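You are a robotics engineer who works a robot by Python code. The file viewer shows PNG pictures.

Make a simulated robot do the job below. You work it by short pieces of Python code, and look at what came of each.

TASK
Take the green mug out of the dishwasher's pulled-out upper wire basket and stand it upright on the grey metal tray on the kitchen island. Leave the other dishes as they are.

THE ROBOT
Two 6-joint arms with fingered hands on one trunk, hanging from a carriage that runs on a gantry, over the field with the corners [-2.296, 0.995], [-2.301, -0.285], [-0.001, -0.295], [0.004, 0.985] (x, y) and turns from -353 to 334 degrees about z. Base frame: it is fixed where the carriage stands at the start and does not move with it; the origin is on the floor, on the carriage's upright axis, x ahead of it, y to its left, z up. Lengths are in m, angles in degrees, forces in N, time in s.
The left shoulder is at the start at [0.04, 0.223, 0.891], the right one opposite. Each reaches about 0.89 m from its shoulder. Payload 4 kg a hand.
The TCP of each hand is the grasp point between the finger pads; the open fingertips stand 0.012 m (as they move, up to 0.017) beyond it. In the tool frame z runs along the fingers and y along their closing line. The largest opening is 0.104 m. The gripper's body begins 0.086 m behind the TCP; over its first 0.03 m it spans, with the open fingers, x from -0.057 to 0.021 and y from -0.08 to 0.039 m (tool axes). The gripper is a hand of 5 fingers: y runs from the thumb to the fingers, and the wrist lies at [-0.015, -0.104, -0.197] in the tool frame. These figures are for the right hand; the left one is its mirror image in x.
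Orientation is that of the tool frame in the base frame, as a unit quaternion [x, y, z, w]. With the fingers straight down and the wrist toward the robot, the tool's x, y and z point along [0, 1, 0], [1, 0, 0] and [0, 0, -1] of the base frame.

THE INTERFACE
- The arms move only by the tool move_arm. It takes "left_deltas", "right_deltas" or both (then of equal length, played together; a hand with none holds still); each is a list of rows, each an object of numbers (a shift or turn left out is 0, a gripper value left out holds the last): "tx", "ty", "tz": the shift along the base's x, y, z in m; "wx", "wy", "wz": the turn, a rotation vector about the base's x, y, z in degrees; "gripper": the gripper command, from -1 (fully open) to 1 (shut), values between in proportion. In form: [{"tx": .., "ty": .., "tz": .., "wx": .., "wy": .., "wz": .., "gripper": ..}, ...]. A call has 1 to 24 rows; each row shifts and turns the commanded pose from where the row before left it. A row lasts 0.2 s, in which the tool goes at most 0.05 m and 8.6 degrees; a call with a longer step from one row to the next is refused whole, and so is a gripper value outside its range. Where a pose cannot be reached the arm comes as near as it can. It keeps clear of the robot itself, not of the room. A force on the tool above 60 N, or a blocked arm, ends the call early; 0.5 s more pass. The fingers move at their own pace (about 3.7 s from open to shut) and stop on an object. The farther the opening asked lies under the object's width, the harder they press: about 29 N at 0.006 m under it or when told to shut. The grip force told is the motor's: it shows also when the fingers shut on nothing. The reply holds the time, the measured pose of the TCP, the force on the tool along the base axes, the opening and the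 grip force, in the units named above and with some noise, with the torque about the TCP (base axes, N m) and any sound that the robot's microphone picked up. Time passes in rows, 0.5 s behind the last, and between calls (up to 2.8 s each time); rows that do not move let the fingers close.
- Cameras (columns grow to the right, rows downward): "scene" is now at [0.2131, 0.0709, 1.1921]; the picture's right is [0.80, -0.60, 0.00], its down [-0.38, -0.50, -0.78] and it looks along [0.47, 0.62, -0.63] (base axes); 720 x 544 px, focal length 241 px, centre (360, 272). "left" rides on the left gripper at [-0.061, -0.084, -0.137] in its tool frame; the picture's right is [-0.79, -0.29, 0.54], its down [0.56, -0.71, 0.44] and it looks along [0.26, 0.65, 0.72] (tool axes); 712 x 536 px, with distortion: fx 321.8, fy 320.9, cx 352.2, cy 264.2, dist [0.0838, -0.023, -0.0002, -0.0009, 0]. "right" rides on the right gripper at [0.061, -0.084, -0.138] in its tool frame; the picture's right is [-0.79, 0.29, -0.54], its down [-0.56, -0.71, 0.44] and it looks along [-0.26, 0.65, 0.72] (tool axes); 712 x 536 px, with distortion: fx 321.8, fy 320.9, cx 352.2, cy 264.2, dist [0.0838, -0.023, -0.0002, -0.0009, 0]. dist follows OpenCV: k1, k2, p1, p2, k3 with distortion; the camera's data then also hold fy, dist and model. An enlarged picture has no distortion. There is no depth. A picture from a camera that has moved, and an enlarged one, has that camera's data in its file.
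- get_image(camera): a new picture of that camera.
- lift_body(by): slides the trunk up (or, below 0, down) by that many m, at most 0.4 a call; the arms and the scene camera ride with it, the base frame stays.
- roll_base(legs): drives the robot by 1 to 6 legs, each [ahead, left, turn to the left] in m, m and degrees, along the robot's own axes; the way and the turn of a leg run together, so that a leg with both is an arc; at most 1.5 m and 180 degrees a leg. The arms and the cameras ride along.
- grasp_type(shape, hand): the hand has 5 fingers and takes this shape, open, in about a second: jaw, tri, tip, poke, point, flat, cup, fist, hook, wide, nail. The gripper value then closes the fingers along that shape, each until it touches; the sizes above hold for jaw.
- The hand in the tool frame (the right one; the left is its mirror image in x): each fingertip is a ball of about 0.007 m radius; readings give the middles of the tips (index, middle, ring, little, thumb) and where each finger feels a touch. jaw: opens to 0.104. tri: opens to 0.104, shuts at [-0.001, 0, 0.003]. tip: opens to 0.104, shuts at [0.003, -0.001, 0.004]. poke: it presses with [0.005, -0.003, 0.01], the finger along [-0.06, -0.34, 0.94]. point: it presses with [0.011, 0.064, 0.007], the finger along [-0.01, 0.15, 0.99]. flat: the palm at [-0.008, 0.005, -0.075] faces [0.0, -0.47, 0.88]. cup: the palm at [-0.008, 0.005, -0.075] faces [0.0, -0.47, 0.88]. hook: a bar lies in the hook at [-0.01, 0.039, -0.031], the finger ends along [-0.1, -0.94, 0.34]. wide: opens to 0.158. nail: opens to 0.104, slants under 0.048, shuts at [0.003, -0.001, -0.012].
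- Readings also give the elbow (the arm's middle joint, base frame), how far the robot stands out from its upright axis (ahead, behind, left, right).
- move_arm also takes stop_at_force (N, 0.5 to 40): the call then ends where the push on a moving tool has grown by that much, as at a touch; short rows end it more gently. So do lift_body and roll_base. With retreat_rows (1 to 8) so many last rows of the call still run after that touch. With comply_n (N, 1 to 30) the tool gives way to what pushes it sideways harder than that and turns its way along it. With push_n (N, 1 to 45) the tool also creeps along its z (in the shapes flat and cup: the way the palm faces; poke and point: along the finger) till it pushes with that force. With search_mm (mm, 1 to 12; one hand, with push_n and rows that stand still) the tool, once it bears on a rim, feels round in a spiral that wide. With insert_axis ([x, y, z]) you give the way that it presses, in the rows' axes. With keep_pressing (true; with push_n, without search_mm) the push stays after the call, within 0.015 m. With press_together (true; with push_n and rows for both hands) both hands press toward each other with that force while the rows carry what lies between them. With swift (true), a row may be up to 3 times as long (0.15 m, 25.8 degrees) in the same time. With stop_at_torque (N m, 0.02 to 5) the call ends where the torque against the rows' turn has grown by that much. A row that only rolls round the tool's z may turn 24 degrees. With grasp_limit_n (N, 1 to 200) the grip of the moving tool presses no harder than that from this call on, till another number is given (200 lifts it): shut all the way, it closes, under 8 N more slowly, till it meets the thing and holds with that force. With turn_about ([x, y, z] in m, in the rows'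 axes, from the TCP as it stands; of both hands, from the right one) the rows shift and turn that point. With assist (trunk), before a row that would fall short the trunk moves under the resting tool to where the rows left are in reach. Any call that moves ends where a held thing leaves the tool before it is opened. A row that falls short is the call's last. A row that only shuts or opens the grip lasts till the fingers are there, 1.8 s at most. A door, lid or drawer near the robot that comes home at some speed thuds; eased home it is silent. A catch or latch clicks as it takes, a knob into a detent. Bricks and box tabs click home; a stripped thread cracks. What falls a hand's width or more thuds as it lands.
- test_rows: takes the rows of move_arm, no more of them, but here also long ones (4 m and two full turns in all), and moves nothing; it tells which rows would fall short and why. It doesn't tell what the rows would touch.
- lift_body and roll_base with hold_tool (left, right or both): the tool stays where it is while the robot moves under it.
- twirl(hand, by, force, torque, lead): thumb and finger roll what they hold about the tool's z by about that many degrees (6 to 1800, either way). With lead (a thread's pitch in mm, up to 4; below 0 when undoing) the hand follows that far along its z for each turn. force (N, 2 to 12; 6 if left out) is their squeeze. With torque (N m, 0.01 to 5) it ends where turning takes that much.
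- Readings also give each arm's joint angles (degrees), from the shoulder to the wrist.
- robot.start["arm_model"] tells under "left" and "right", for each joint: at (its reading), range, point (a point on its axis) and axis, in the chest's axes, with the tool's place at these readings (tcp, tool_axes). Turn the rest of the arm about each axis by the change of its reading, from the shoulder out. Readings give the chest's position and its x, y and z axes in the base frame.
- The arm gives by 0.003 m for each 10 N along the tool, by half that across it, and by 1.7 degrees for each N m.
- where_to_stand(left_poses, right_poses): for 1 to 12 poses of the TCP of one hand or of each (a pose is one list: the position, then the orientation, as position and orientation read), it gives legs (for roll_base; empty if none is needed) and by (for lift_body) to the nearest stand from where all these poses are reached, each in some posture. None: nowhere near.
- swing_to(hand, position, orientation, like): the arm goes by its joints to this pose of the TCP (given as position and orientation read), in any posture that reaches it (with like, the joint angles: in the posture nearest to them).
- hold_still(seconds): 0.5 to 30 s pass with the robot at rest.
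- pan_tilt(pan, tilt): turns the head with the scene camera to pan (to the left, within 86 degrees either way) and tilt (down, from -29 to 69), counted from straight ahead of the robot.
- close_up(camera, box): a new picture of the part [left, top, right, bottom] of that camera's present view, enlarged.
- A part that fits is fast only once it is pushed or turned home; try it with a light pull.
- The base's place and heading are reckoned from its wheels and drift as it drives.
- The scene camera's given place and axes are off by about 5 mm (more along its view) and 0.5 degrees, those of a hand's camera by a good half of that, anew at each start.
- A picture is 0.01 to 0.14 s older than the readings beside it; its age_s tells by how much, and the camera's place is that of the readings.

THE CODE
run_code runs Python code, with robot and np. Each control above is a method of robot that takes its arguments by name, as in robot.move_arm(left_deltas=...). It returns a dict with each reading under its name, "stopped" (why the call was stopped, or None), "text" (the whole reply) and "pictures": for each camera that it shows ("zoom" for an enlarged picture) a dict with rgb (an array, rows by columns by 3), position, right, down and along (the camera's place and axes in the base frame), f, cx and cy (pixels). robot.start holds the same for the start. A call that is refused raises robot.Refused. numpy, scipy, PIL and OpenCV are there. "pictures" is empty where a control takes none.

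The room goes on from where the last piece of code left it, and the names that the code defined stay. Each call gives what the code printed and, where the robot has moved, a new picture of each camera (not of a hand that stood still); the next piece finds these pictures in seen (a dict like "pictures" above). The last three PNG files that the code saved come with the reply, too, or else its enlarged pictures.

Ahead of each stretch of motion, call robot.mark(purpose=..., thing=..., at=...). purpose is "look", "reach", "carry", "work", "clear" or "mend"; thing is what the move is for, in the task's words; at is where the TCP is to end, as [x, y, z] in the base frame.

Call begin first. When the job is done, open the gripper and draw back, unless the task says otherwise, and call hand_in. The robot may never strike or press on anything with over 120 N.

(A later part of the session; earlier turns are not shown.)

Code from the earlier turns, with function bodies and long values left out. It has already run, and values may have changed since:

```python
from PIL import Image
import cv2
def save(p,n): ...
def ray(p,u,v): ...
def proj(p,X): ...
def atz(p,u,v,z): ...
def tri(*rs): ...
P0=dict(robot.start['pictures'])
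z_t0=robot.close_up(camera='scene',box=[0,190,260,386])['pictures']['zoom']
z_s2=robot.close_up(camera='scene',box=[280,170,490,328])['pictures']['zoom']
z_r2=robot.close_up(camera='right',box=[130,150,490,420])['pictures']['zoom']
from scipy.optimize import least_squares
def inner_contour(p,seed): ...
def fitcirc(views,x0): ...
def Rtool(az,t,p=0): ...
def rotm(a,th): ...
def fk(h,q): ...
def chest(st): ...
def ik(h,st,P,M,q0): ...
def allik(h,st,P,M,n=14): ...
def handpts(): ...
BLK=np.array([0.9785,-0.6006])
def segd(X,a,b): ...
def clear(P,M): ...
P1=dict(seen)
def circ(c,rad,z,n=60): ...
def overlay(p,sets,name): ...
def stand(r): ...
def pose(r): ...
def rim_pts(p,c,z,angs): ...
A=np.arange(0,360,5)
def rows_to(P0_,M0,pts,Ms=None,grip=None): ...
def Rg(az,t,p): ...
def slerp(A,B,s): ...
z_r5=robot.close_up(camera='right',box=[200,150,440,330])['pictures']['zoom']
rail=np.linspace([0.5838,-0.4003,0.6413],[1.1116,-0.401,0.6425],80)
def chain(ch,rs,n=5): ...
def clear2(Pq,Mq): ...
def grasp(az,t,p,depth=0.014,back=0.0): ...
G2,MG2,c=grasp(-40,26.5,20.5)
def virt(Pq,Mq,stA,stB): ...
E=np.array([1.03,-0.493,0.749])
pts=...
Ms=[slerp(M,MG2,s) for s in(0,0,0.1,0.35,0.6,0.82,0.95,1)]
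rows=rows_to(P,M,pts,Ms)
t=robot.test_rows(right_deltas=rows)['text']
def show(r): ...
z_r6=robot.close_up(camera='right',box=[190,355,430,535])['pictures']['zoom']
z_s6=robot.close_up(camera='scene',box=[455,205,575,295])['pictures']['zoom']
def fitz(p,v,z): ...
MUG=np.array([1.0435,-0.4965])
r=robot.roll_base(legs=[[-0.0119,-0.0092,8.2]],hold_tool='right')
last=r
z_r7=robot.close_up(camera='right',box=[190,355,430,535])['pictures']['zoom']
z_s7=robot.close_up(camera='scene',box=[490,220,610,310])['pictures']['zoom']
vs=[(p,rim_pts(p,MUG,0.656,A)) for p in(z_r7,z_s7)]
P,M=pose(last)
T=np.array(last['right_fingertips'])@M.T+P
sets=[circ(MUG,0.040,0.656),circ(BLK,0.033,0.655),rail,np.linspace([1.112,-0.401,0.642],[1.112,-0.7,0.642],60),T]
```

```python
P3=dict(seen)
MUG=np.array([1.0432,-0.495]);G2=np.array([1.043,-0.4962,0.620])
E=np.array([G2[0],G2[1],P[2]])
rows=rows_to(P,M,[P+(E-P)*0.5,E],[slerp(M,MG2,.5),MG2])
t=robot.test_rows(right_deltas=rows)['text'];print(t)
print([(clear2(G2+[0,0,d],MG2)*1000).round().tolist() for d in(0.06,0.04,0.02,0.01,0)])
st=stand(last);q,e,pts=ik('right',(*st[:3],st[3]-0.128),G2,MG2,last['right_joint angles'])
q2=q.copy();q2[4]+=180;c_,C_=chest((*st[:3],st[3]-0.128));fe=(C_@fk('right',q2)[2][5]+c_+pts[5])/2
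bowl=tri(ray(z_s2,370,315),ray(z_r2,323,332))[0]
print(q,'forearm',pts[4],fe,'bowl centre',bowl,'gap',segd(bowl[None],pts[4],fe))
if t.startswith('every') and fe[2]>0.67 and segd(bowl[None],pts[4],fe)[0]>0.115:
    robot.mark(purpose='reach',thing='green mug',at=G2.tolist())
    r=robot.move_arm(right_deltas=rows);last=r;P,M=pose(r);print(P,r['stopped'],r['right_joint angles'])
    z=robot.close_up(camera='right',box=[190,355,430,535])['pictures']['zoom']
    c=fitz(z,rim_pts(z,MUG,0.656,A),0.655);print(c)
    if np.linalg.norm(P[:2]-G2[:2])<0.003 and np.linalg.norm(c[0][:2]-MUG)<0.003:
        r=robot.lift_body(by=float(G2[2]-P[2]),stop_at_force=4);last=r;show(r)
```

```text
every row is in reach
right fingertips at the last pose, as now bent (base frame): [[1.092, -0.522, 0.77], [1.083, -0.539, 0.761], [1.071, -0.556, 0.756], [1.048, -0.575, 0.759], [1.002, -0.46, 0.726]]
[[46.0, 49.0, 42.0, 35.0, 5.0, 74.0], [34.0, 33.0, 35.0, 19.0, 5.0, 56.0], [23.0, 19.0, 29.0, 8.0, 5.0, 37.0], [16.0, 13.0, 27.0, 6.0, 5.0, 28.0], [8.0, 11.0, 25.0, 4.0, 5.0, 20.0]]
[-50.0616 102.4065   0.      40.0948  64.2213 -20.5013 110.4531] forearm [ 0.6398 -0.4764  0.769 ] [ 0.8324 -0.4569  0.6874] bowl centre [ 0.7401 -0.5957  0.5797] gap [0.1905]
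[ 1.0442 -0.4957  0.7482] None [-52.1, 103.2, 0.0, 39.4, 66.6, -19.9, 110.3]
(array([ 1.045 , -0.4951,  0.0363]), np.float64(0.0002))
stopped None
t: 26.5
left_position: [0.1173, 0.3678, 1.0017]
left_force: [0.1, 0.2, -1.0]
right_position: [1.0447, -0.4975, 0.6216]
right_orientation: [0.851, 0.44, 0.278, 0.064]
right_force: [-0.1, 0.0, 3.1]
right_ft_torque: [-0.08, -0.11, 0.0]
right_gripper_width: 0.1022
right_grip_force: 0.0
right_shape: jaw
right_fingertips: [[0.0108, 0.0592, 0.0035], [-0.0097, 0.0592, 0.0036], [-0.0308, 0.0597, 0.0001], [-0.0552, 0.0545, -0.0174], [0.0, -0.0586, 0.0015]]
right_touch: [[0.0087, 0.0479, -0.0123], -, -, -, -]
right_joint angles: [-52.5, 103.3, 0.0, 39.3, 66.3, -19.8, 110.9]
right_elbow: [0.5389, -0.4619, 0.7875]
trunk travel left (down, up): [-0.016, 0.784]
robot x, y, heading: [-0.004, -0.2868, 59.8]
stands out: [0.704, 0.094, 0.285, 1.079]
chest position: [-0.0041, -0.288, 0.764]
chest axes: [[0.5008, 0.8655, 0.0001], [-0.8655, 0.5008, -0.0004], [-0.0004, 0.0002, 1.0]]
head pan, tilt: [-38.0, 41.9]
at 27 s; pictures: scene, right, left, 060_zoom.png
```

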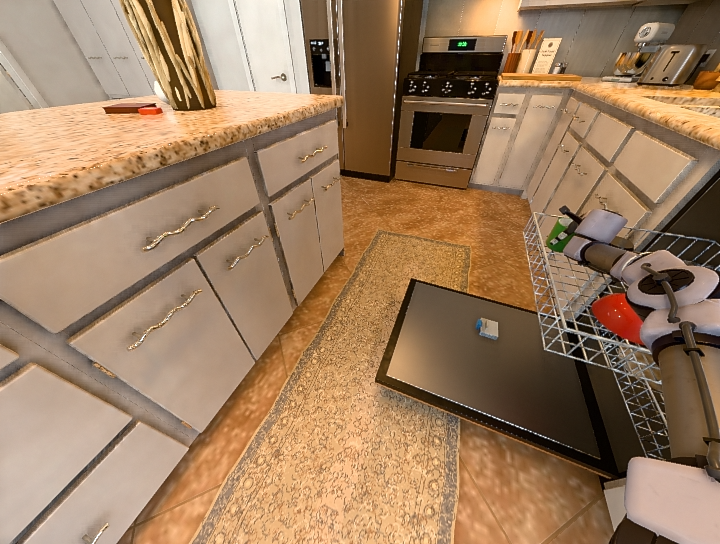

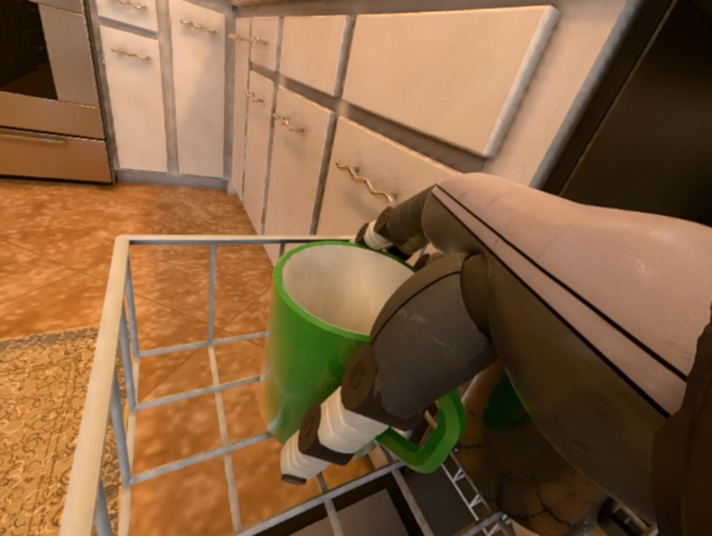

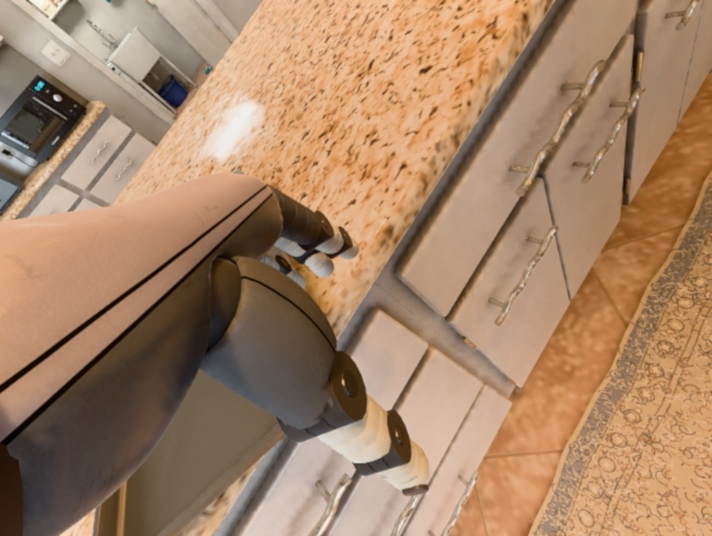

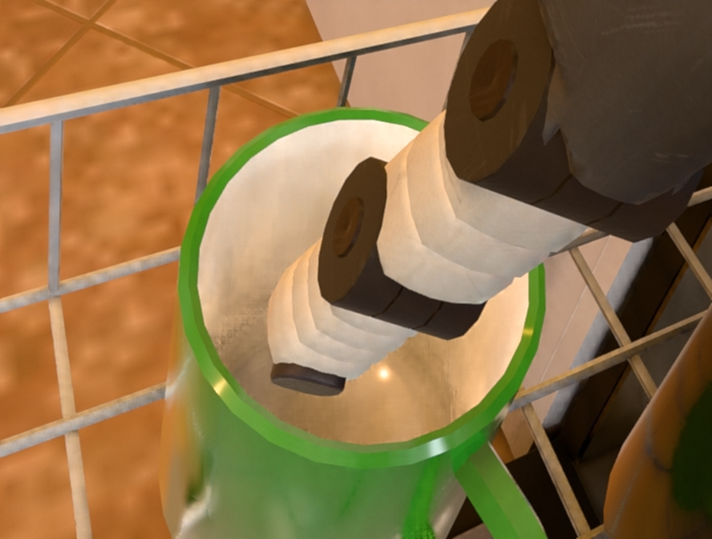

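```python
P,M=pose(last);print('touch',M@np.array([0.0087,0.0479,-0.0123])+P,'tips',np.array(last['right_fingertips'])@M.T+P)
z_r8=robot.close_up(camera='right',box=[190,215,550,485])['pictures']['zoom']
c=fitz(z_r8,rim_pts(z_r8,MUG,0.656,A),0.655);print(c)
overlay(z_r8,[circ(MUG,0.040,0.656),circ(MUG,0.040,0.575)],'a.png')
if np.linalg.norm(c[0][:2]-MUG)<0.008:
    robot.mark(purpose='reach',thing='green mug',at=P.tolist())
    r=robot.move_arm(right_deltas=[{'gripper':1}],grasp_limit_n=22);last=r;show(r)
    z_r9=robot.close_up(camera='right',box=[190,215,550,485])['pictures']['zoom']
    overlay(z_r9,[circ(MUG,0.040,0.656),circ(MUG,0.040,0.575)],'b.png')
```

```text
touch [ 1.0764 -0.5213  0.6525] tips [[ 1.0938 -0.5243  0.6441]
 [ 1.0844 -0.5404  0.6355]
 [ 1.0733 -0.5577  0.6298]
 [ 1.0491 -0.5761  0.6324]
 [ 1.0037 -0.4619  0.5996]]
(array([ 1.0415, -0.4927,  0.0354]), np.float64(0.0002))
stopped None
t: 28.8
left_position: [0.1175, 0.368, 1.0019]
left_force: [0.1, 0.2, 0.2]
right_position: [1.0441, -0.4936, 0.6223]
right_orientation: [0.852, 0.44, 0.278, 0.06]
right_force: [-0.8, 0.6, 6.6]
right_mean force: [0.83, -0.29, 4.63]
right_ft_torque: [0.08, 0.04, -0.02]
right_gripper_width: 0.0824
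right_grip_force: 22.0
right_shape: jaw
right_fingertips: [[0.0115, 0.0558, 0.0042], [-0.0099, 0.0441, 0.0042], [-0.0303, 0.0433, 0.0], [-0.0517, 0.0427, -0.0129], [-0.0001, -0.0467, 0.0033]]
right_touch: [[0.0091, 0.0473, -0.0105], [-0.0086, 0.0404, 0.004], -, -, [-0.0011, -0.041, 0.0043]]
right_joint angles: [-51.6, 103.2, 0.0, 39.6, 66.4, -20.2, 110.2]
right_elbow: [0.5372, -0.4623, 0.7869]
right joints allow a turn about the tool's z of: [10.0, -20.0]
trunk travel left (down, up): [-0.016, 0.784]
robot x, y, heading: [-0.004, -0.2868, 59.8]
stands out: [0.704, 0.094, 0.285, 1.075]
chest position: [-0.0039, -0.2877, 0.764]
chest axes: [[0.5008, 0.8656, 0.0003], [-0.8656, 0.5008, -0.0005], [-0.0005, 0.0, 1.0]]
head pan, tilt: [-38.0, 41.9]
at 29 s; pictures: scene, right, a.png, b.png
```

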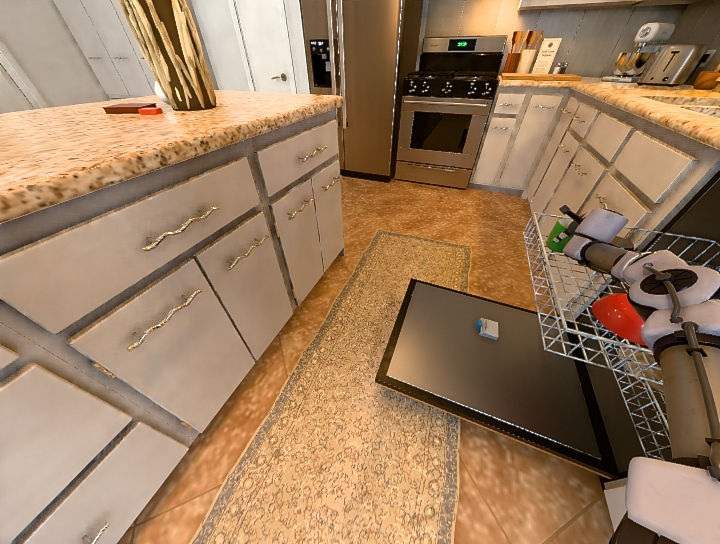

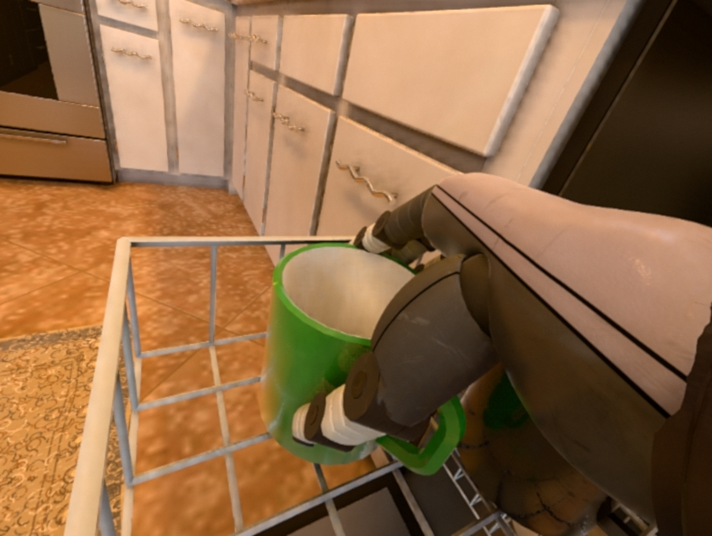

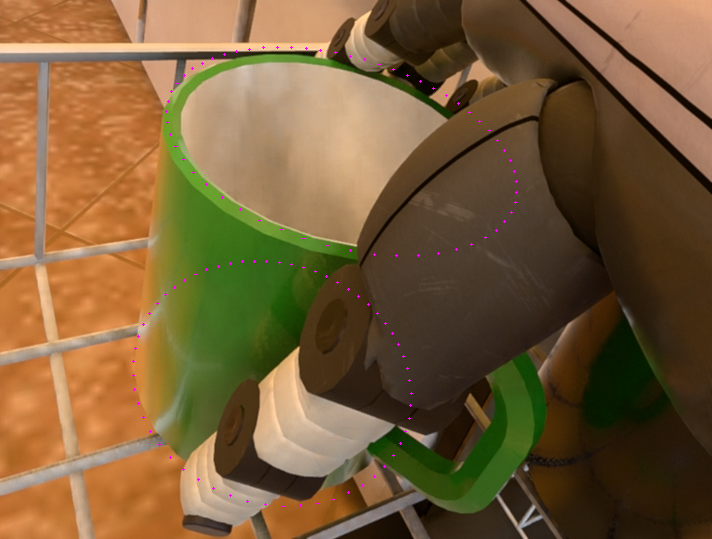

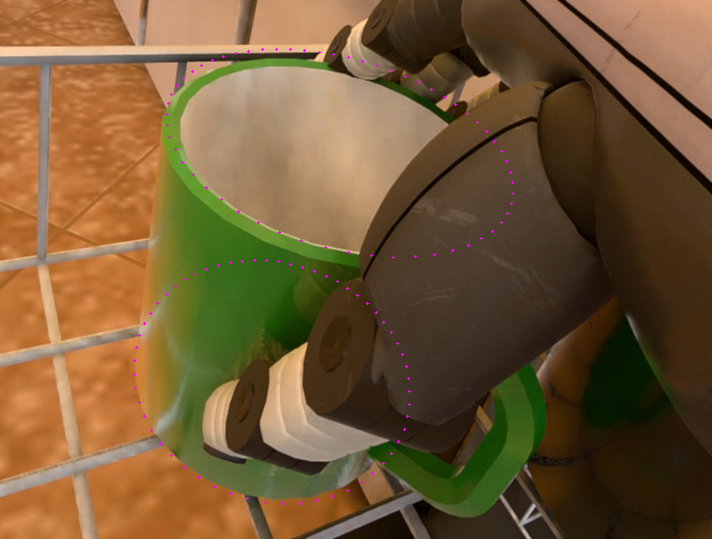

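```python
P,M=pose(last);PG,MGR=P.copy(),M.copy();RG=last
pts=[P+[-0.012*s*s,0.012*s*s,0.12*s] for s in(0.05,0.14,0.28,0.47,0.68,0.87,1)]
rows=rows_to(P,M,pts)
t=robot.test_rows(right_deltas=rows)['text'];print(t)
if t.startswith('every'):
    robot.mark(purpose='carry',thing='green mug',at=pts[-1].tolist())
    r=robot.move_arm(right_deltas=rows);last=r;show(r)
    P,M=pose(last)
    def held(X,P,M): return (X-PG)@MGR@M.T+P
    z_r10=robot.close_up(camera='right',box=[190,215,550,485])['pictures']['zoom']
    overlay(z_r10,[held(circ(MUG,0.040,0.656),P,M),held(circ(MUG,0.040,0.575),P,M)],'b.png')
```

```text
every row is in reach
right fingertips at the last pose, as now bent (base frame): [[1.079, -0.508, 0.76], [1.06, -0.518, 0.747], [1.048, -0.533, 0.742], [1.031, -0.552, 0.744], [1.0, -0.456, 0.721]]
stopped None
t: 30.8
left_position: [0.1167, 0.3683, 1.001]
left_force: [0.7, 0.0, 0.9]
right_position: [1.0308, -0.4853, 0.7389]
right_orientation: [0.852, 0.44, 0.277, 0.062]
right_force: [0.2, -0.2, -2.8]
right_ft_torque: [0.01, -0.01, 0.01]
right_gripper_width: 0.0812
right_grip_force: 22.0
right_shape: jaw
right_fingertips: [[0.0121, 0.0536, 0.0043], [-0.0099, 0.0441, 0.0042], [-0.0303, 0.0433, 0.0], [-0.0517, 0.0427, -0.0129], [-0.0001, -0.0467, 0.0033]]
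right_touch: [[0.0088, 0.0471, -0.0114], [-0.0082, 0.0396, 0.0033], -, -, [-0.0009, -0.0428, 0.0047]]
right_joint angles: [-19.9, 103.5, 0.0, 45.1, 62.6, -38.6, 88.5]
right_elbow: [0.5248, -0.4834, 0.8286]
right joints allow a turn about the tool's z of: [10.0, -30.0]
trunk travel left (down, up): [-0.016, 0.784]
robot x, y, heading: [-0.004, -0.2868, 59.8]
stands out: [0.704, 0.094, 0.286, 1.056]
chest position: [-0.0051, -0.2867, 0.7629]
chest axes: [[0.5008, 0.8655, -0.0001], [-0.8655, 0.5008, 0.0003], [0.0004, -0.0001, 1.0]]
head pan, tilt: [-38.0, 41.9]
at 31 s; pictures: scene, right, b.png
```

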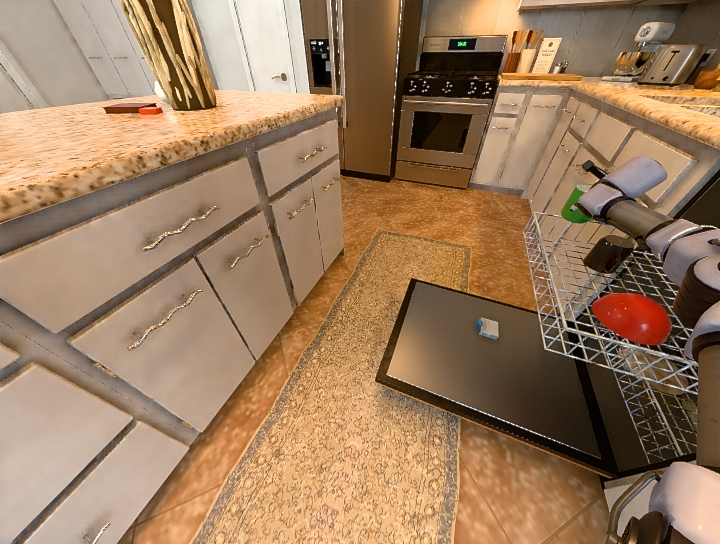

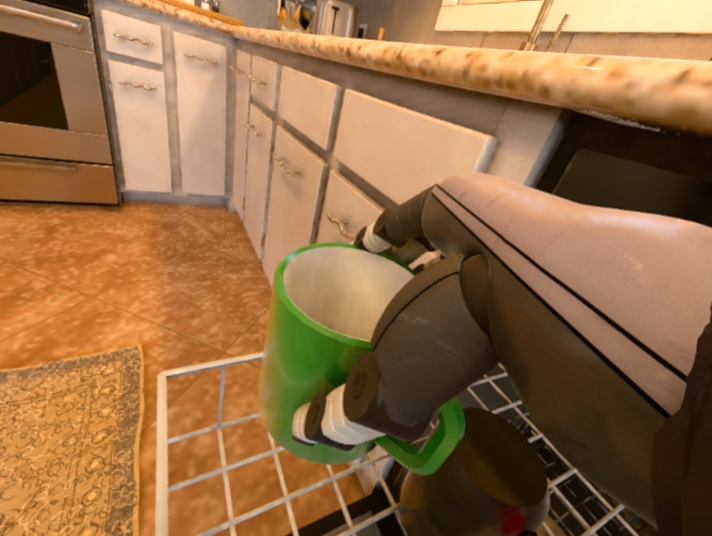

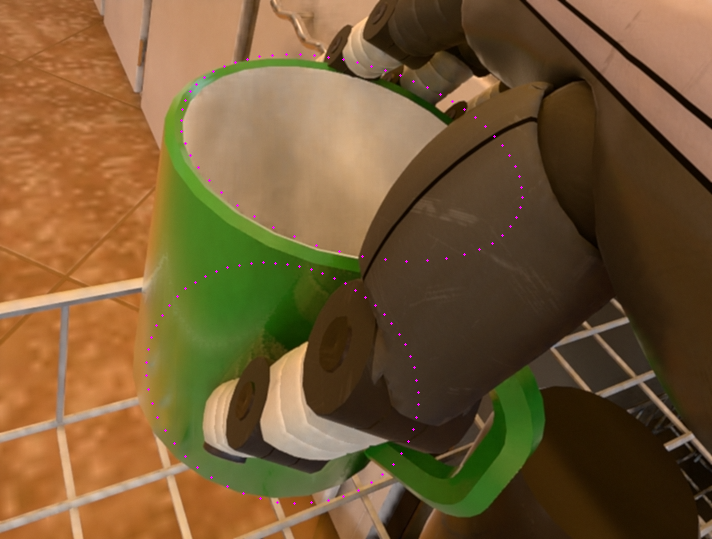

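```python
robot.mark(purpose='carry',thing='green mug',at=(P+[0,0,0.32]).tolist())
r=robot.lift_body(by=0.32);last=r;show(r)
P,M=pose(last)
robot.mark(purpose='look',thing='grey metal tray',at=P.tolist())
r=robot.pan_tilt(pan=55,tilt=32);last=r
```

```text
stopped None
t: 35.1
left_position: [0.1164, 0.368, 1.3208]
left_force: [-0.1, -0.9, 0.3]
right_position: [1.0309, -0.4855, 1.0577]
right_orientation: [0.852, 0.44, 0.276, 0.06]
right_force: [-1.1, -0.3, -3.0]
right_ft_torque: [-0.02, -0.06, 0.03]
right_gripper_width: 0.0812
right_grip_force: 21.8
right_shape: jaw
right_fingertips: [[0.0121, 0.0536, 0.0043], [-0.0099, 0.0441, 0.0042], [-0.0303, 0.0433, 0.0], [-0.0517, 0.0427, -0.0129], [-0.0001, -0.0467, 0.0033]]
right_touch: [[0.009, 0.0467, -0.0106], [-0.0081, 0.0393, 0.0041], -, -, [-0.0011, -0.0409, 0.0053]]
right_joint angles: [-20.2, 103.5, 0.0, 44.9, 62.9, -38.4, 88.4]
right_elbow: [0.5275, -0.4816, 1.1472]
trunk travel left (down, up): [-0.336, 0.464]
robot x, y, heading: [-0.004, -0.2868, 59.8]
stands out: [0.704, 0.094, 0.286, 1.057]
chest position: [-0.0042, -0.2875, 1.0827]
chest axes: [[0.5008, 0.8656, -0.0001], [-0.8656, 0.5008, 0.0004], [0.0004, -0.0001, 1.0]]
head pan, tilt: [-38.0, 41.9]
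at 37 s; pictures: scene, right, left
```

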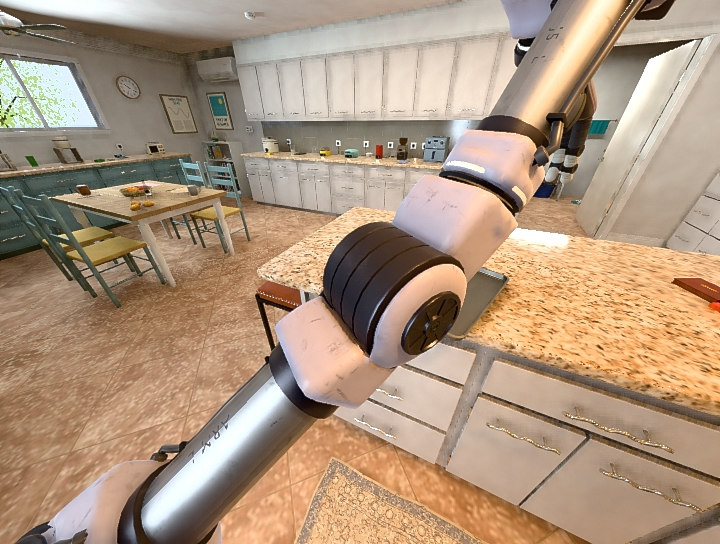

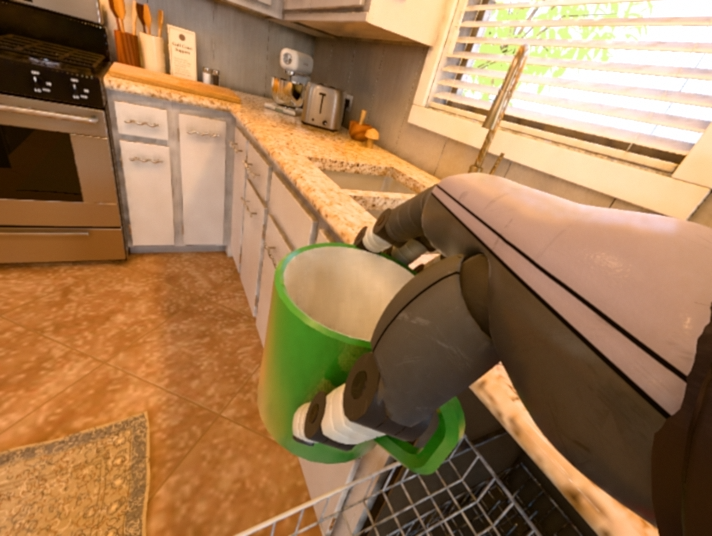

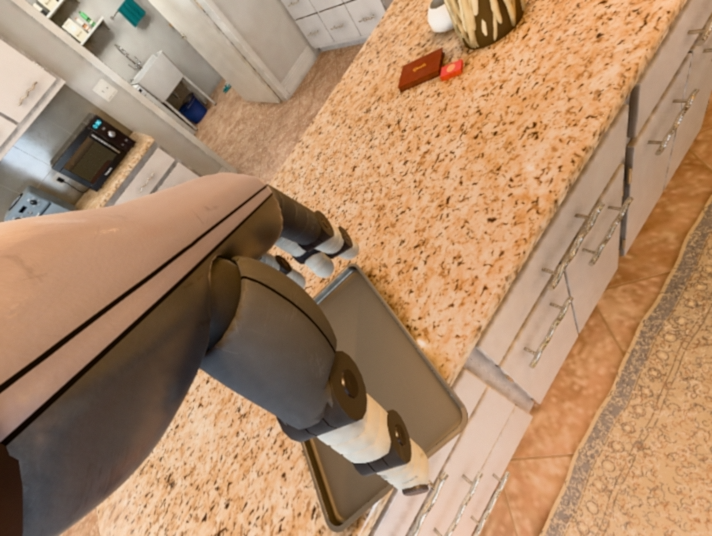

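```python
P4=dict(seen)
z_l2=robot.close_up(camera='left',box=[200,250,578,535])['pictures']['zoom']
Aa=tri(ray(z_t0,515,58),ray(P4['left'],354,264),ray(P4['scene'],508,277));print('A',Aa)
Cc=tri(ray(z_t0,345,392),ray(P4['left'],466,421),ray(P3['left'],409,400));print('C',Cc)
zt=0.935
TA=atz(P4['left'],354,264,zt);TD=atz(P4['left'],334,533,zt);TB=atz(z_t0,128,100,zt);TC=atz(P4['left'],466,421,zt)
print(TA,TB,TC,TD,(TA+TD)/2,(TB+TC)/2)
print('island edge',atz(P4['left'],530,252,0.912),atz(P4['left'],600,130,0.912))
print('vase',tri(ray(P0['scene'],388,160),ray(P1['scene'],147,152),ray(P4['left'],490,25)))
TRAY=(TA+TD)/2
overlay(z_l2,[circ(TRAY,0.04,0.918),np.array([TA,TB,TC,TD])],'a.png')
st=stand(last);P,M=pose(last)
for turn in(70,76,82,88):
    st2=(st[0],st[1],st[2]+turn,st[3]);Pv,Mv=virt(P,M,st,st2)
    for yaw in(0,12):
        Mq=rotm([0,0,1],np.radians(yaw))@Mv
        q,e,pts=ik('right',st2,np.r_[TRAY[:2],0.975],Mq,last['right_joint angles'])
        print(turn,yaw,Pv,q.round(),round(e,4),pts[3],pts[5])
```

```text
A (array([0.2029, 0.7513, 0.9489]), [0.0038540645890782466, 0.0027778281748974992, 0.005745554938490353])
C (array([0.0788, 0.4109, 0.9344]), [0.007011630210455606, 0.004527961483273066, 0.0029142262435957605])
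[0.2038 0.7608 0.935 ] [-0.0564  0.8783  0.935 ] [0.0751 0.4081 0.935 ] [-0.1741  0.4935  0.935 ] [0.0149 0.6272 0.935 ] [0.0094 0.6432 0.935 ]
island edge [0.3607 0.4567 0.912 ] [0.6109 0.4641 0.912 ]
vase (array([0.8838, 0.8029, 0.9426]), [0.011212920541132114, 0.008480821035315734, 0.0032571453239592174])
70 0 [0.5349 0.6179 1.0585] [-51. 147.   0.  82.  62. -51. 160.] 0.0402 [0.1288 0.1929 1.2414] [-0.0169  0.437   1.0906]
70 12 [0.5349 0.6179 1.0585] [-51. 147.   0.  81.  60. -47. 155.] 0.0126 [0.1284 0.1934 1.2403] [-0.0177  0.4402  1.0945]
76 0 [0.4373 0.6692 1.0585] [-50. 142.   0.  80.  67. -57. 152.] 0.0 [0.1044 0.2093 1.2366] [-0.0535  0.4531  1.0977]
76 12 [0.4373 0.6692 1.0585] [-44. 134.   0.  85.  52. -50. 150.] 0.0 [0.1568 0.2089 1.2346] [-0.0158  0.4427  1.0977]
82 0 [0.3348 0.7101 1.0585] [-38. 125.   0.  88.  51. -62. 147.] 0.0 [0.1629 0.2245 1.2183] [-0.0349  0.4469  1.0977]
82 12 [0.3348 0.7101 1.0585] [-31. 115.   0.  90.  39. -56. 138.] 0.0 [0.2162 0.22   1.1914] [0.0037 0.4405 1.0977]
88 0 [0.2287 0.7401 1.0585] [-16.  98.   0.  91.  32. -72. 127.] 0.0 [0.2251 0.2339 1.1222] [-0.0158  0.4427  1.0977]
88 12 [0.2287 0.7401 1.0585] [  4.  81.   0.  89.  23. -71. 101.] 0.0105 [0.2317 0.2289 1.0308] [0.0104 0.4474 1.1011]
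at 37 s; pictures: a.png
```

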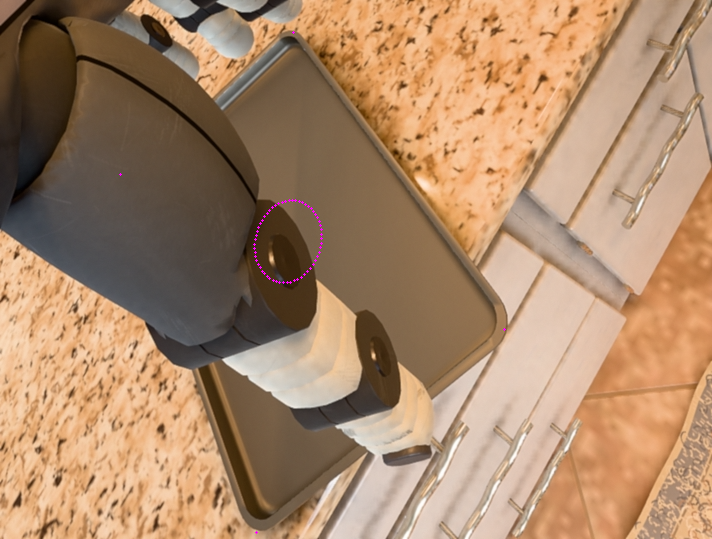

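```python
Pv,Mv=virt(P,M,st,(st[0],st[1],st[2]+80,st[3]))
robot.mark(purpose='carry',thing='green mug',at=Pv.tolist())
r=robot.roll_base(legs=[[0,0,80]]);last=r;show(r)
P,M=pose(last)
robot.mark(purpose='look',thing='grey metal tray',at=P.tolist())
r=robot.pan_tilt(pan=-52,tilt=32);last=r
```

```text
stopped None
t: 41.6
left_position: [-0.6288, -0.0533, 1.3215]
left_force: [-0.8, 0.7, 0.2]
right_position: [0.3722, 0.6973, 1.0586]
right_orientation: [0.371, 0.885, 0.251, -0.131]
right_force: [-0.1, -0.9, -2.8]
right_ft_torque: [0.02, 0.0, 0.0]
right_gripper_width: 0.0811
right_grip_force: 22.6
right_shape: jaw
right_fingertips: [[0.0106, 0.0547, 0.0038], [-0.01, 0.0429, 0.0055], [-0.0303, 0.0433, 0.0], [-0.0517, 0.0427, -0.0129], [0.0011, -0.0468, 0.0024]]
right_touch: [[0.0085, 0.0477, -0.011], [-0.0081, 0.0401, 0.0042], -, -, [0.0002, -0.0413, 0.0053]]
right_joint angles: [-20.0, 103.5, 0.0, 45.0, 62.8, -38.5, 88.4]
right_elbow: [0.2842, 0.1991, 1.1482]
trunk travel left (down, up): [-0.336, 0.464]
robot x, y, heading: [-0.0045, -0.2882, 139.7]
stands out: [0.704, 0.094, 0.286, 1.057]
chest position: [-0.0039, -0.2879, 1.0826]
chest axes: [[-0.7641, 0.6451, -0.0001], [-0.6451, -0.7641, 0.0003], [0.0001, 0.0003, 1.0]]
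head pan, tilt: [54.9, 32.0]
at 44 s; pictures: scene, right, left
```

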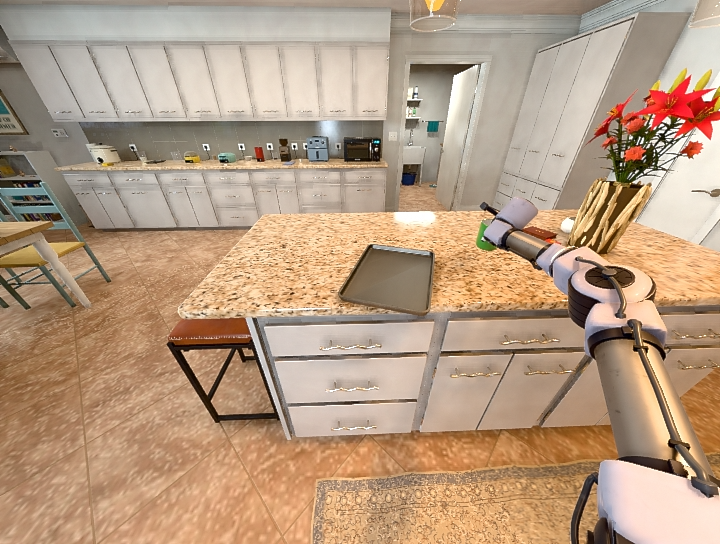

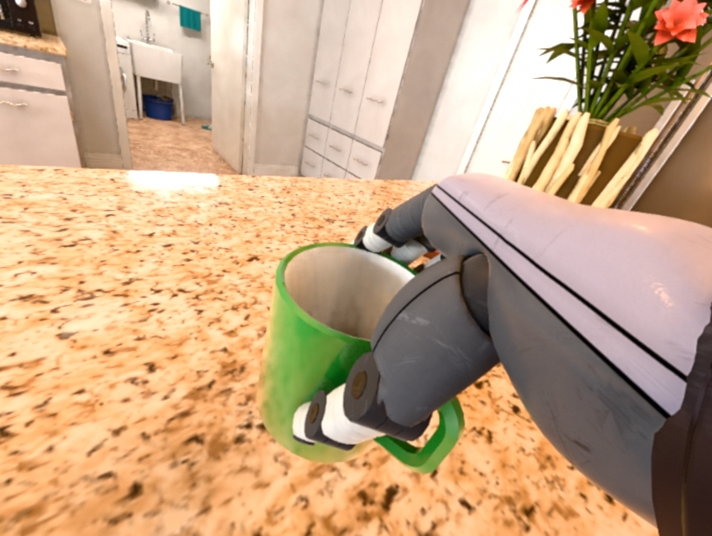

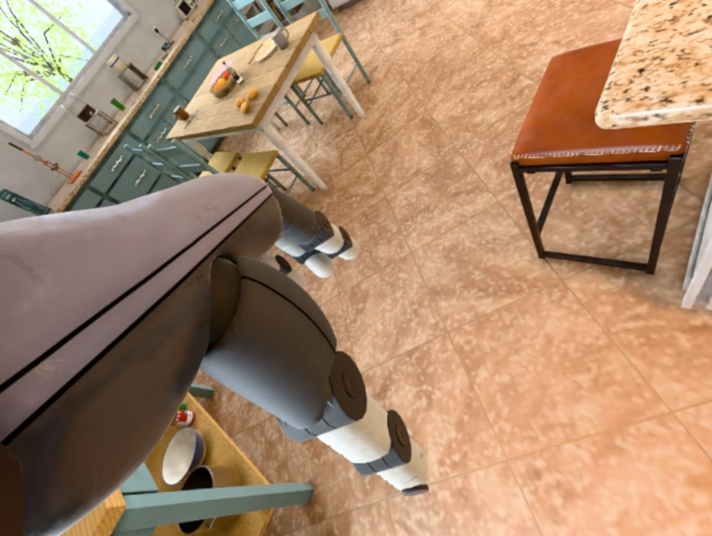

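```python
P5=dict(seen);P,M=pose(last)
z_t1=robot.close_up(camera='scene',box=[325,232,445,322])['pictures']['zoom'];save(z_t1,'a.png')
z_r11=robot.close_up(camera='right',box=[190,215,550,485])['pictures']['zoom']
e=cv2.Canny(cv2.GaussianBlur(z_r9['rgb'],(0,0),1.2),20,50);im=z_r11['rgb'].copy();im[e>0]=(255,0,255);Image.fromarray(im).save('b.png');save(z_r11,'c.png')
def rim_img(p,c=(300,150)):
    im=cv2.GaussianBlur(p['rgb'].astype(np.float32),(0,0),0.8);g=im[...,1]-im[...,0];out=[]
    for a in np.radians(np.arange(0,360,3)):
        rr=np.arange(30,200,0.5);u=(c[0]+rr*np.cos(a)).astype(np.float32);v=(c[1]+rr*np.sin(a)).astype(np.float32)
        s=cv2.remap(g,u[None],v[None],cv2.INTER_LINEAR)[0];i=np.argmax(s>14)
        if i>3: out.append((u[i],v[i]))
    return np.array(out)
def fit3d(p,c0):
    rs=[ray(p,*uv) for uv in rim_img(p)];o=rs[0][0];D=np.array([d for _,d in rs])
    def f(x):
        n=np.array([x[3],x[4],1]);X=o+D*(((x[:3]-o)@n)/(D@n))[:,None];return np.linalg.norm(X-x[:3],axis=1)-0.0363
    s=least_squares(f,[*c0,0,0],loss='soft_l1',f_scale=0.0003);return s.x[:3],np.degrees(np.arctan(s.x[3:])),s.fun.std().round(5),len(D)
for p in(z_r8,z_r9): print(fit3d(p,[*MUG,0.655]))
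print(fit3d(z_r10,[1.03,-0.485,0.772]))
F=fit3d(z_r11,P+[0,0,0.033]);print(F,F[0]-P)
```

```text
(array([ 1.0449, -0.4947,  0.6527]), array([0.2435, 0.5247]), np.float64(0.00015), 92)
(array([ 1.0432, -0.4942,  0.653 ]), array([0.2685, 0.513 ]), np.float64(0.00018), 86)
(array([ 1.0295, -0.4827,  0.7708]), array([-0.9633, -0.0263]), np.float64(0.00014), 87)
(array([0.3725, 0.696 , 1.0887]), array([ 0.4707, -2.0127]), np.float64(0.00017), 89) [ 0.0004 -0.0013  0.0301]
at 44 s; pictures: a.png, b.png, c.png
```

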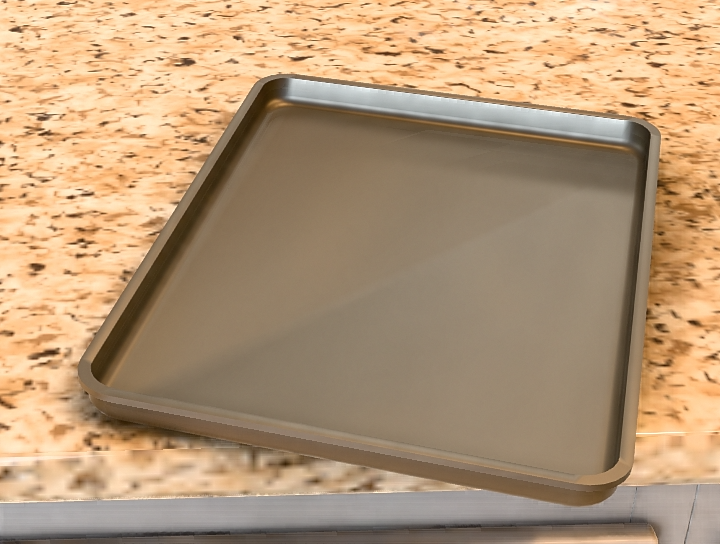

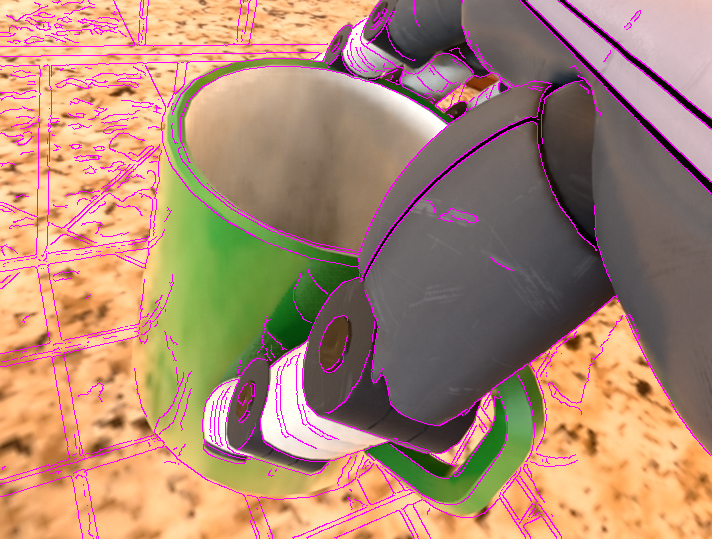

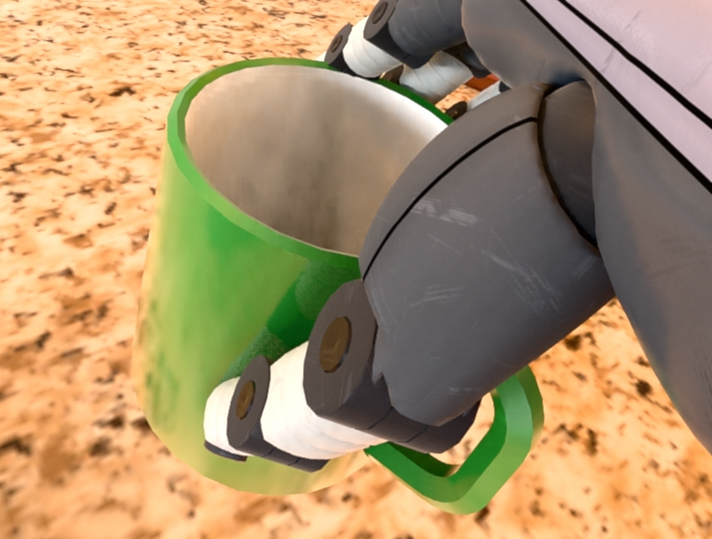

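```python
cs=[tri(ray(z_t1,657,123),ray(z_t0,516,58),ray(z_l2,294,32)),tri(ray(z_t1,267,75),ray(z_t0,128,101)),tri(ray(z_t1,622,481),ray(z_t0,340,395),ray(z_l2,506,325)),tri(ray(z_t1,84,386),ray(z_l2,257,530))]
for c in cs: print(c)
zr=np.mean([c[0][2] for c in cs])
cc=np.array([atz(z_t1,*uv,zr) for uv in[(657,123),(267,75),(622,481),(84,386)]]);print(zr,cc,cc.mean(0))
# depth of the tray from the far wall
a=atz(z_t1,450,102,zr);o,d=ray(z_t1,450,130);print('floor z ~',(o+d*(a[1]-0.008-o[1])/d[1]))
n=np.array([np.tan(np.radians(0.8)),np.tan(np.radians(-2.2)),1]);n/=np.linalg.norm(n)
ax=np.cross(n,[0,0,1]);MP=rotm([0,0,1],np.radians(8))@rotm(ax,np.arcsin(np.linalg.norm(ax)))@M
E=np.r_[cc.mean(0)[:2]+[0.005,0.012],1.008]
ss=np.array([0.03,0.1,0.2,0.32,0.44,0.56,0.68,0.79,0.88,0.95,0.99,1]);zz=np.array([0,0,0,0,0,0.02,0.08,0.2,0.38,0.6,0.83,1])
pts=[np.r_[(P+(E-P)*s)[:2],P[2]+(E[2]-P[2])*z] for s,z in zip(ss,zz)]
rows=rows_to(P,M,pts,[slerp(M,MP,s) for s in ss])
print(E,robot.test_rows(right_deltas=rows+[{'tz':-0.045}])['text'])
```

```text
(array([0.2041, 0.7483, 0.9493]), [0.004627026459836862, 0.0031612528463413297, 0.002541045009811115])
(array([-0.048 ,  0.853 ,  0.9431]), [0.0007523720588486534, 0.0007523720588484982])
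(array([0.0837, 0.4064, 0.9435]), [0.004358688348265786, 0.004785085636354657, 0.004432275988686161])
(array([-0.1653,  0.4877,  0.9478]), [0.00018318420866274626, 0.00018318420866270078])
0.9459045916592376 [[ 0.2088  0.7646  0.9459]
 [-0.0481  0.8487  0.9459]
 [ 0.0857  0.4097  0.9459]
 [-0.1656  0.4904  0.9459]] [0.0202 0.6284 0.9459]
floor z ~ [0.0754 0.793  0.9283]
[0.0252 0.6404 1.008 ] every row is in reach
right fingertips at the last pose, as now bent (base frame): [[0.05, 0.687, 0.983], [0.059, 0.669, 0.97], [0.075, 0.656, 0.966], [0.093, 0.638, 0.969], [-0.004, 0.61, 0.946]]
at 44 s; pictures: scene
```

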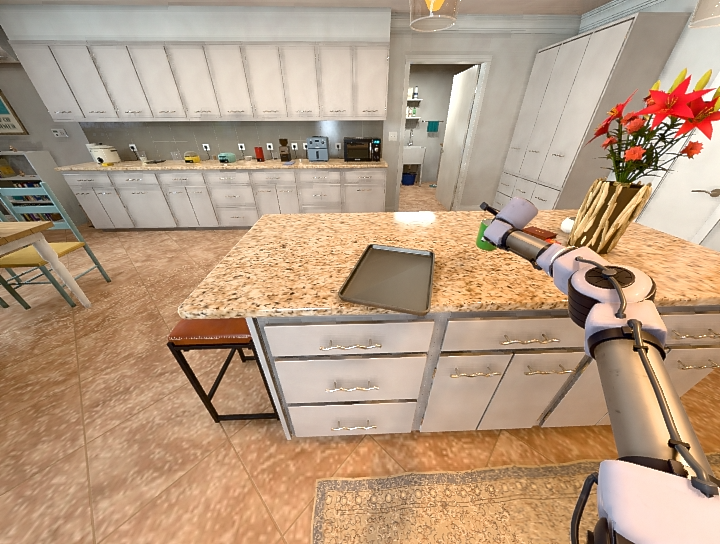

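```python
robot.mark(purpose='carry',thing='green mug',at=[float(E[0]),float(E[1]),0.987])
r=robot.move_arm(right_deltas=rows);last=r;P,M=pose(r);print(P,r['stopped'],r['right_force'],r['right_gripper_width'])
z=robot.close_up(camera='right',box=[190,215,550,485])['pictures']['zoom'];F=fit3d(z,P+[0,0,0.031]);print(F)
zt2=robot.close_up(camera='scene',box=[325,232,445,322])['pictures']['zoom']
chg=np.abs(cv2.GaussianBlur(zt2['rgb'][300:450,40:180].astype(np.float32),(0,0),3)-cv2.GaussianBlur(z_t1['rgb'][300:450,40:180].astype(np.float32),(0,0),3)).mean();print('tray corner change',chg)
if r['stopped'] is None and np.linalg.norm(P-E)<0.01 and np.abs(F[1]).max()<3 and chg<20:
    r=robot.move_arm(right_deltas=[{'tz':-0.005}]*2+[{'tz':-0.0025}]*12,stop_at_force=3);last=r;show(r)
    P,M=pose(r)
    z=robot.close_up(camera='right',box=[190,215,550,485])['pictures']['zoom'];print(fit3d(z,P+[0,0,0.031]));save(z,'b.png')
save(robot.close_up(camera='scene',box=[325,215,445,305])['pictures']['zoom'],'a.png')
```

```text
[0.025  0.6402 1.0098] None [-0.2, -1.2, -3.0] 0.0813
(array([0.0234, 0.6408, 1.038 ]), array([-0.0604,  0.44  ]), np.float64(0.00019), 86)
tray corner change 5.548291
stopped stopped in row 9 (right hand): the force on the tool changed by as much as was asked; the commanded pose now lies on the row's line, as far along as the tool got
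t: 49.9
left_position: [-0.6288, -0.0532, 1.3214]
left_force: [-0.2, 0.6, 0.1]
right_position: [0.0246, 0.6417, 0.987]
right_orientation: [0.307, 0.914, 0.228, -0.132]
right_force: [-1.2, -1.2, -1.4]
right_ft_torque: [0.07, 0.04, -0.04]
right_gripper_width: 0.0806
right_grip_force: 21.9
right_shape: jaw
right_fingertips: [[0.0106, 0.0547, 0.0038], [-0.01, 0.0429, 0.0055], [-0.0303, 0.0433, 0.0], [-0.0517, 0.0427, -0.0129], [-0.0001, -0.0449, 0.0033]]
right_touch: [[0.0088, 0.0476, -0.0112], [-0.0088, 0.0399, 0.0043], -, -, [-0.0008, -0.0411, 0.0048]]
right_joint angles: [-38.7, 126.6, 0.0, 83.4, 53.1, -53.0, 139.1]
right_elbow: [0.1737, 0.2176, 1.2267]
right joints allow a turn about the tool's z of: [50.0, -70.0]
trunk travel left (down, up): [-0.336, 0.464]
robot x, y, heading: [-0.0045, -0.2882, 139.7]
stands out: [0.704, 0.094, 0.286, 0.79]
chest position: [-0.0038, -0.2878, 1.0826]
chest axes: [[-0.7641, 0.645, -0.0001], [-0.645, -0.7641, 0.0001], [0.0, 0.0002, 1.0]]
head pan, tilt: [-51.9, 32.0]
stopped in row 9 (right hand): the force on the tool changed by as much as was asked; the commanded pose now lies on the row's line, as far along as the tool got
(array([0.0247, 0.6414, 1.017 ]), array([0.0682, 0.0776]), np.float64(0.00019), 86)
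at 50 s; pictures: scene, right, b.png, a.png
```

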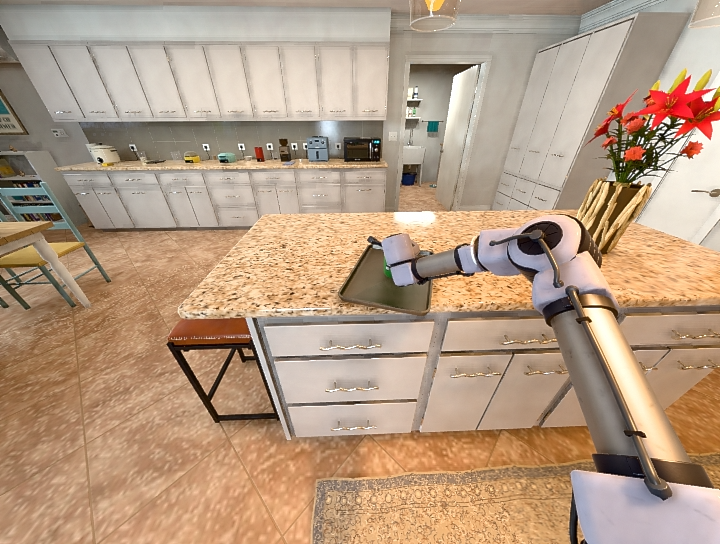

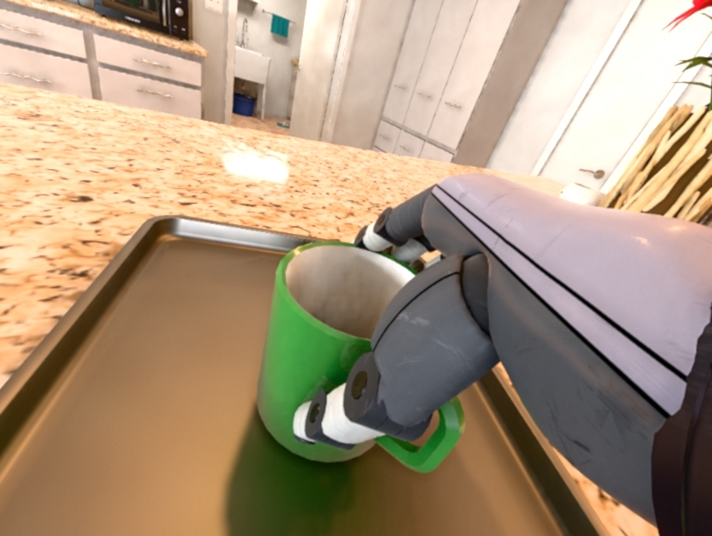

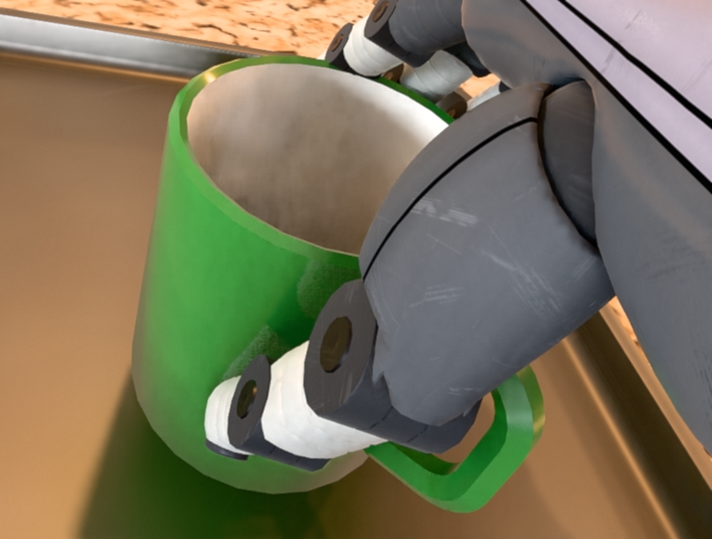

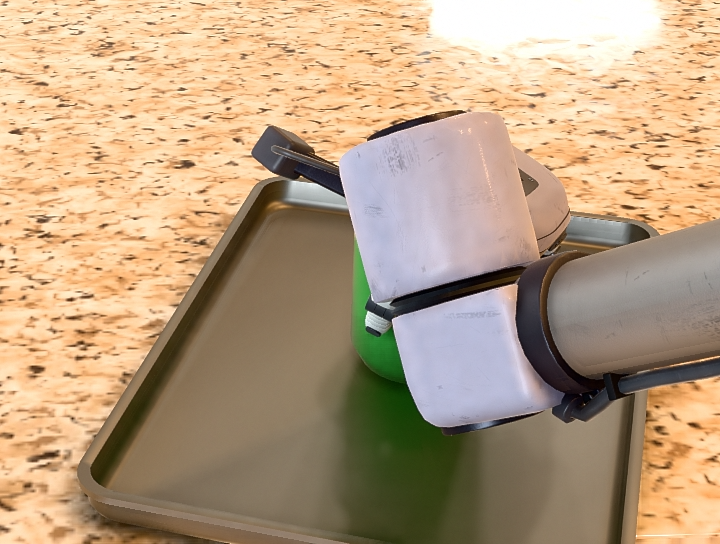

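```python
P,M=pose(last);yh=M[:,1].copy();yh[2]=0;yh/=np.linalg.norm(yh)
o=yh*0.002
pts=[P+o+[0,0,.006],P+o+[0,0,.018],P+o+[0,0,.036],P+o+[0,0,.058],P+o+[0,0,.082],P+[0.006,-0.006,.108],P+[0.02,-0.022,.132],P+[0.038,-0.042,.15],P+[0.05,-0.055,.16]]
rows=[{'gripper':-1}]+rows_to(P,M,pts)
t=robot.test_rows(right_deltas=rows)['text'];print(t)
if t.startswith('every'):
    robot.mark(purpose='clear',thing='green mug',at=pts[-1].tolist())
    r=robot.move_arm(right_deltas=rows);last=r;show(r)
    zf=robot.close_up(camera='scene',box=[325,228,445,318])['pictures']['zoom'];save(zf,'a.png')
```

```text
every row is in reach
right fingertips at the last pose, as now bent (base frame): [[0.1, 0.632, 1.165], [0.109, 0.614, 1.153], [0.125, 0.601, 1.149], [0.143, 0.583, 1.152], [0.046, 0.555, 1.128]]
stopped None
t: 53.7
left_position: [-0.6289, -0.0532, 1.3216]
left_force: [0.4, 0.1, -0.7]
right_position: [0.0742, 0.5876, 1.1471]
right_orientation: [0.307, 0.914, 0.228, -0.132]
right_force: [-1.0, -0.7, 0.4]
right_ft_torque: [-0.01, -0.01, -0.01]
right_gripper_width: 0.1019
right_grip_force: 0.0
right_shape: jaw
right_fingertips: [[0.0111, 0.0591, 0.0035], [-0.0096, 0.0593, 0.0039], [-0.0314, 0.0593, -0.0002], [-0.0543, 0.0535, -0.0171], [0.0, -0.059, 0.0019]]
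right_joint angles: [-8.1, 121.3, 0.0, 92.6, 58.6, -69.4, 115.4]
right_elbow: [0.255, 0.1698, 1.2571]
right joints allow a turn about the tool's z of: [70.0, -90.0]
trunk travel left (down, up): [-0.336, 0.464]
robot x, y, heading: [-0.0046, -0.2882, 139.7]
stands out: [0.704, 0.094, 0.286, 0.789]
chest position: [-0.0038, -0.2876, 1.0826]
chest axes: [[-0.7642, 0.645, 0.0001], [-0.645, -0.7642, 0.0], [0.0001, 0.0, 1.0]]
head pan, tilt: [-51.9, 32.0]
at 54 s; pictures: scene, right, a.png
```

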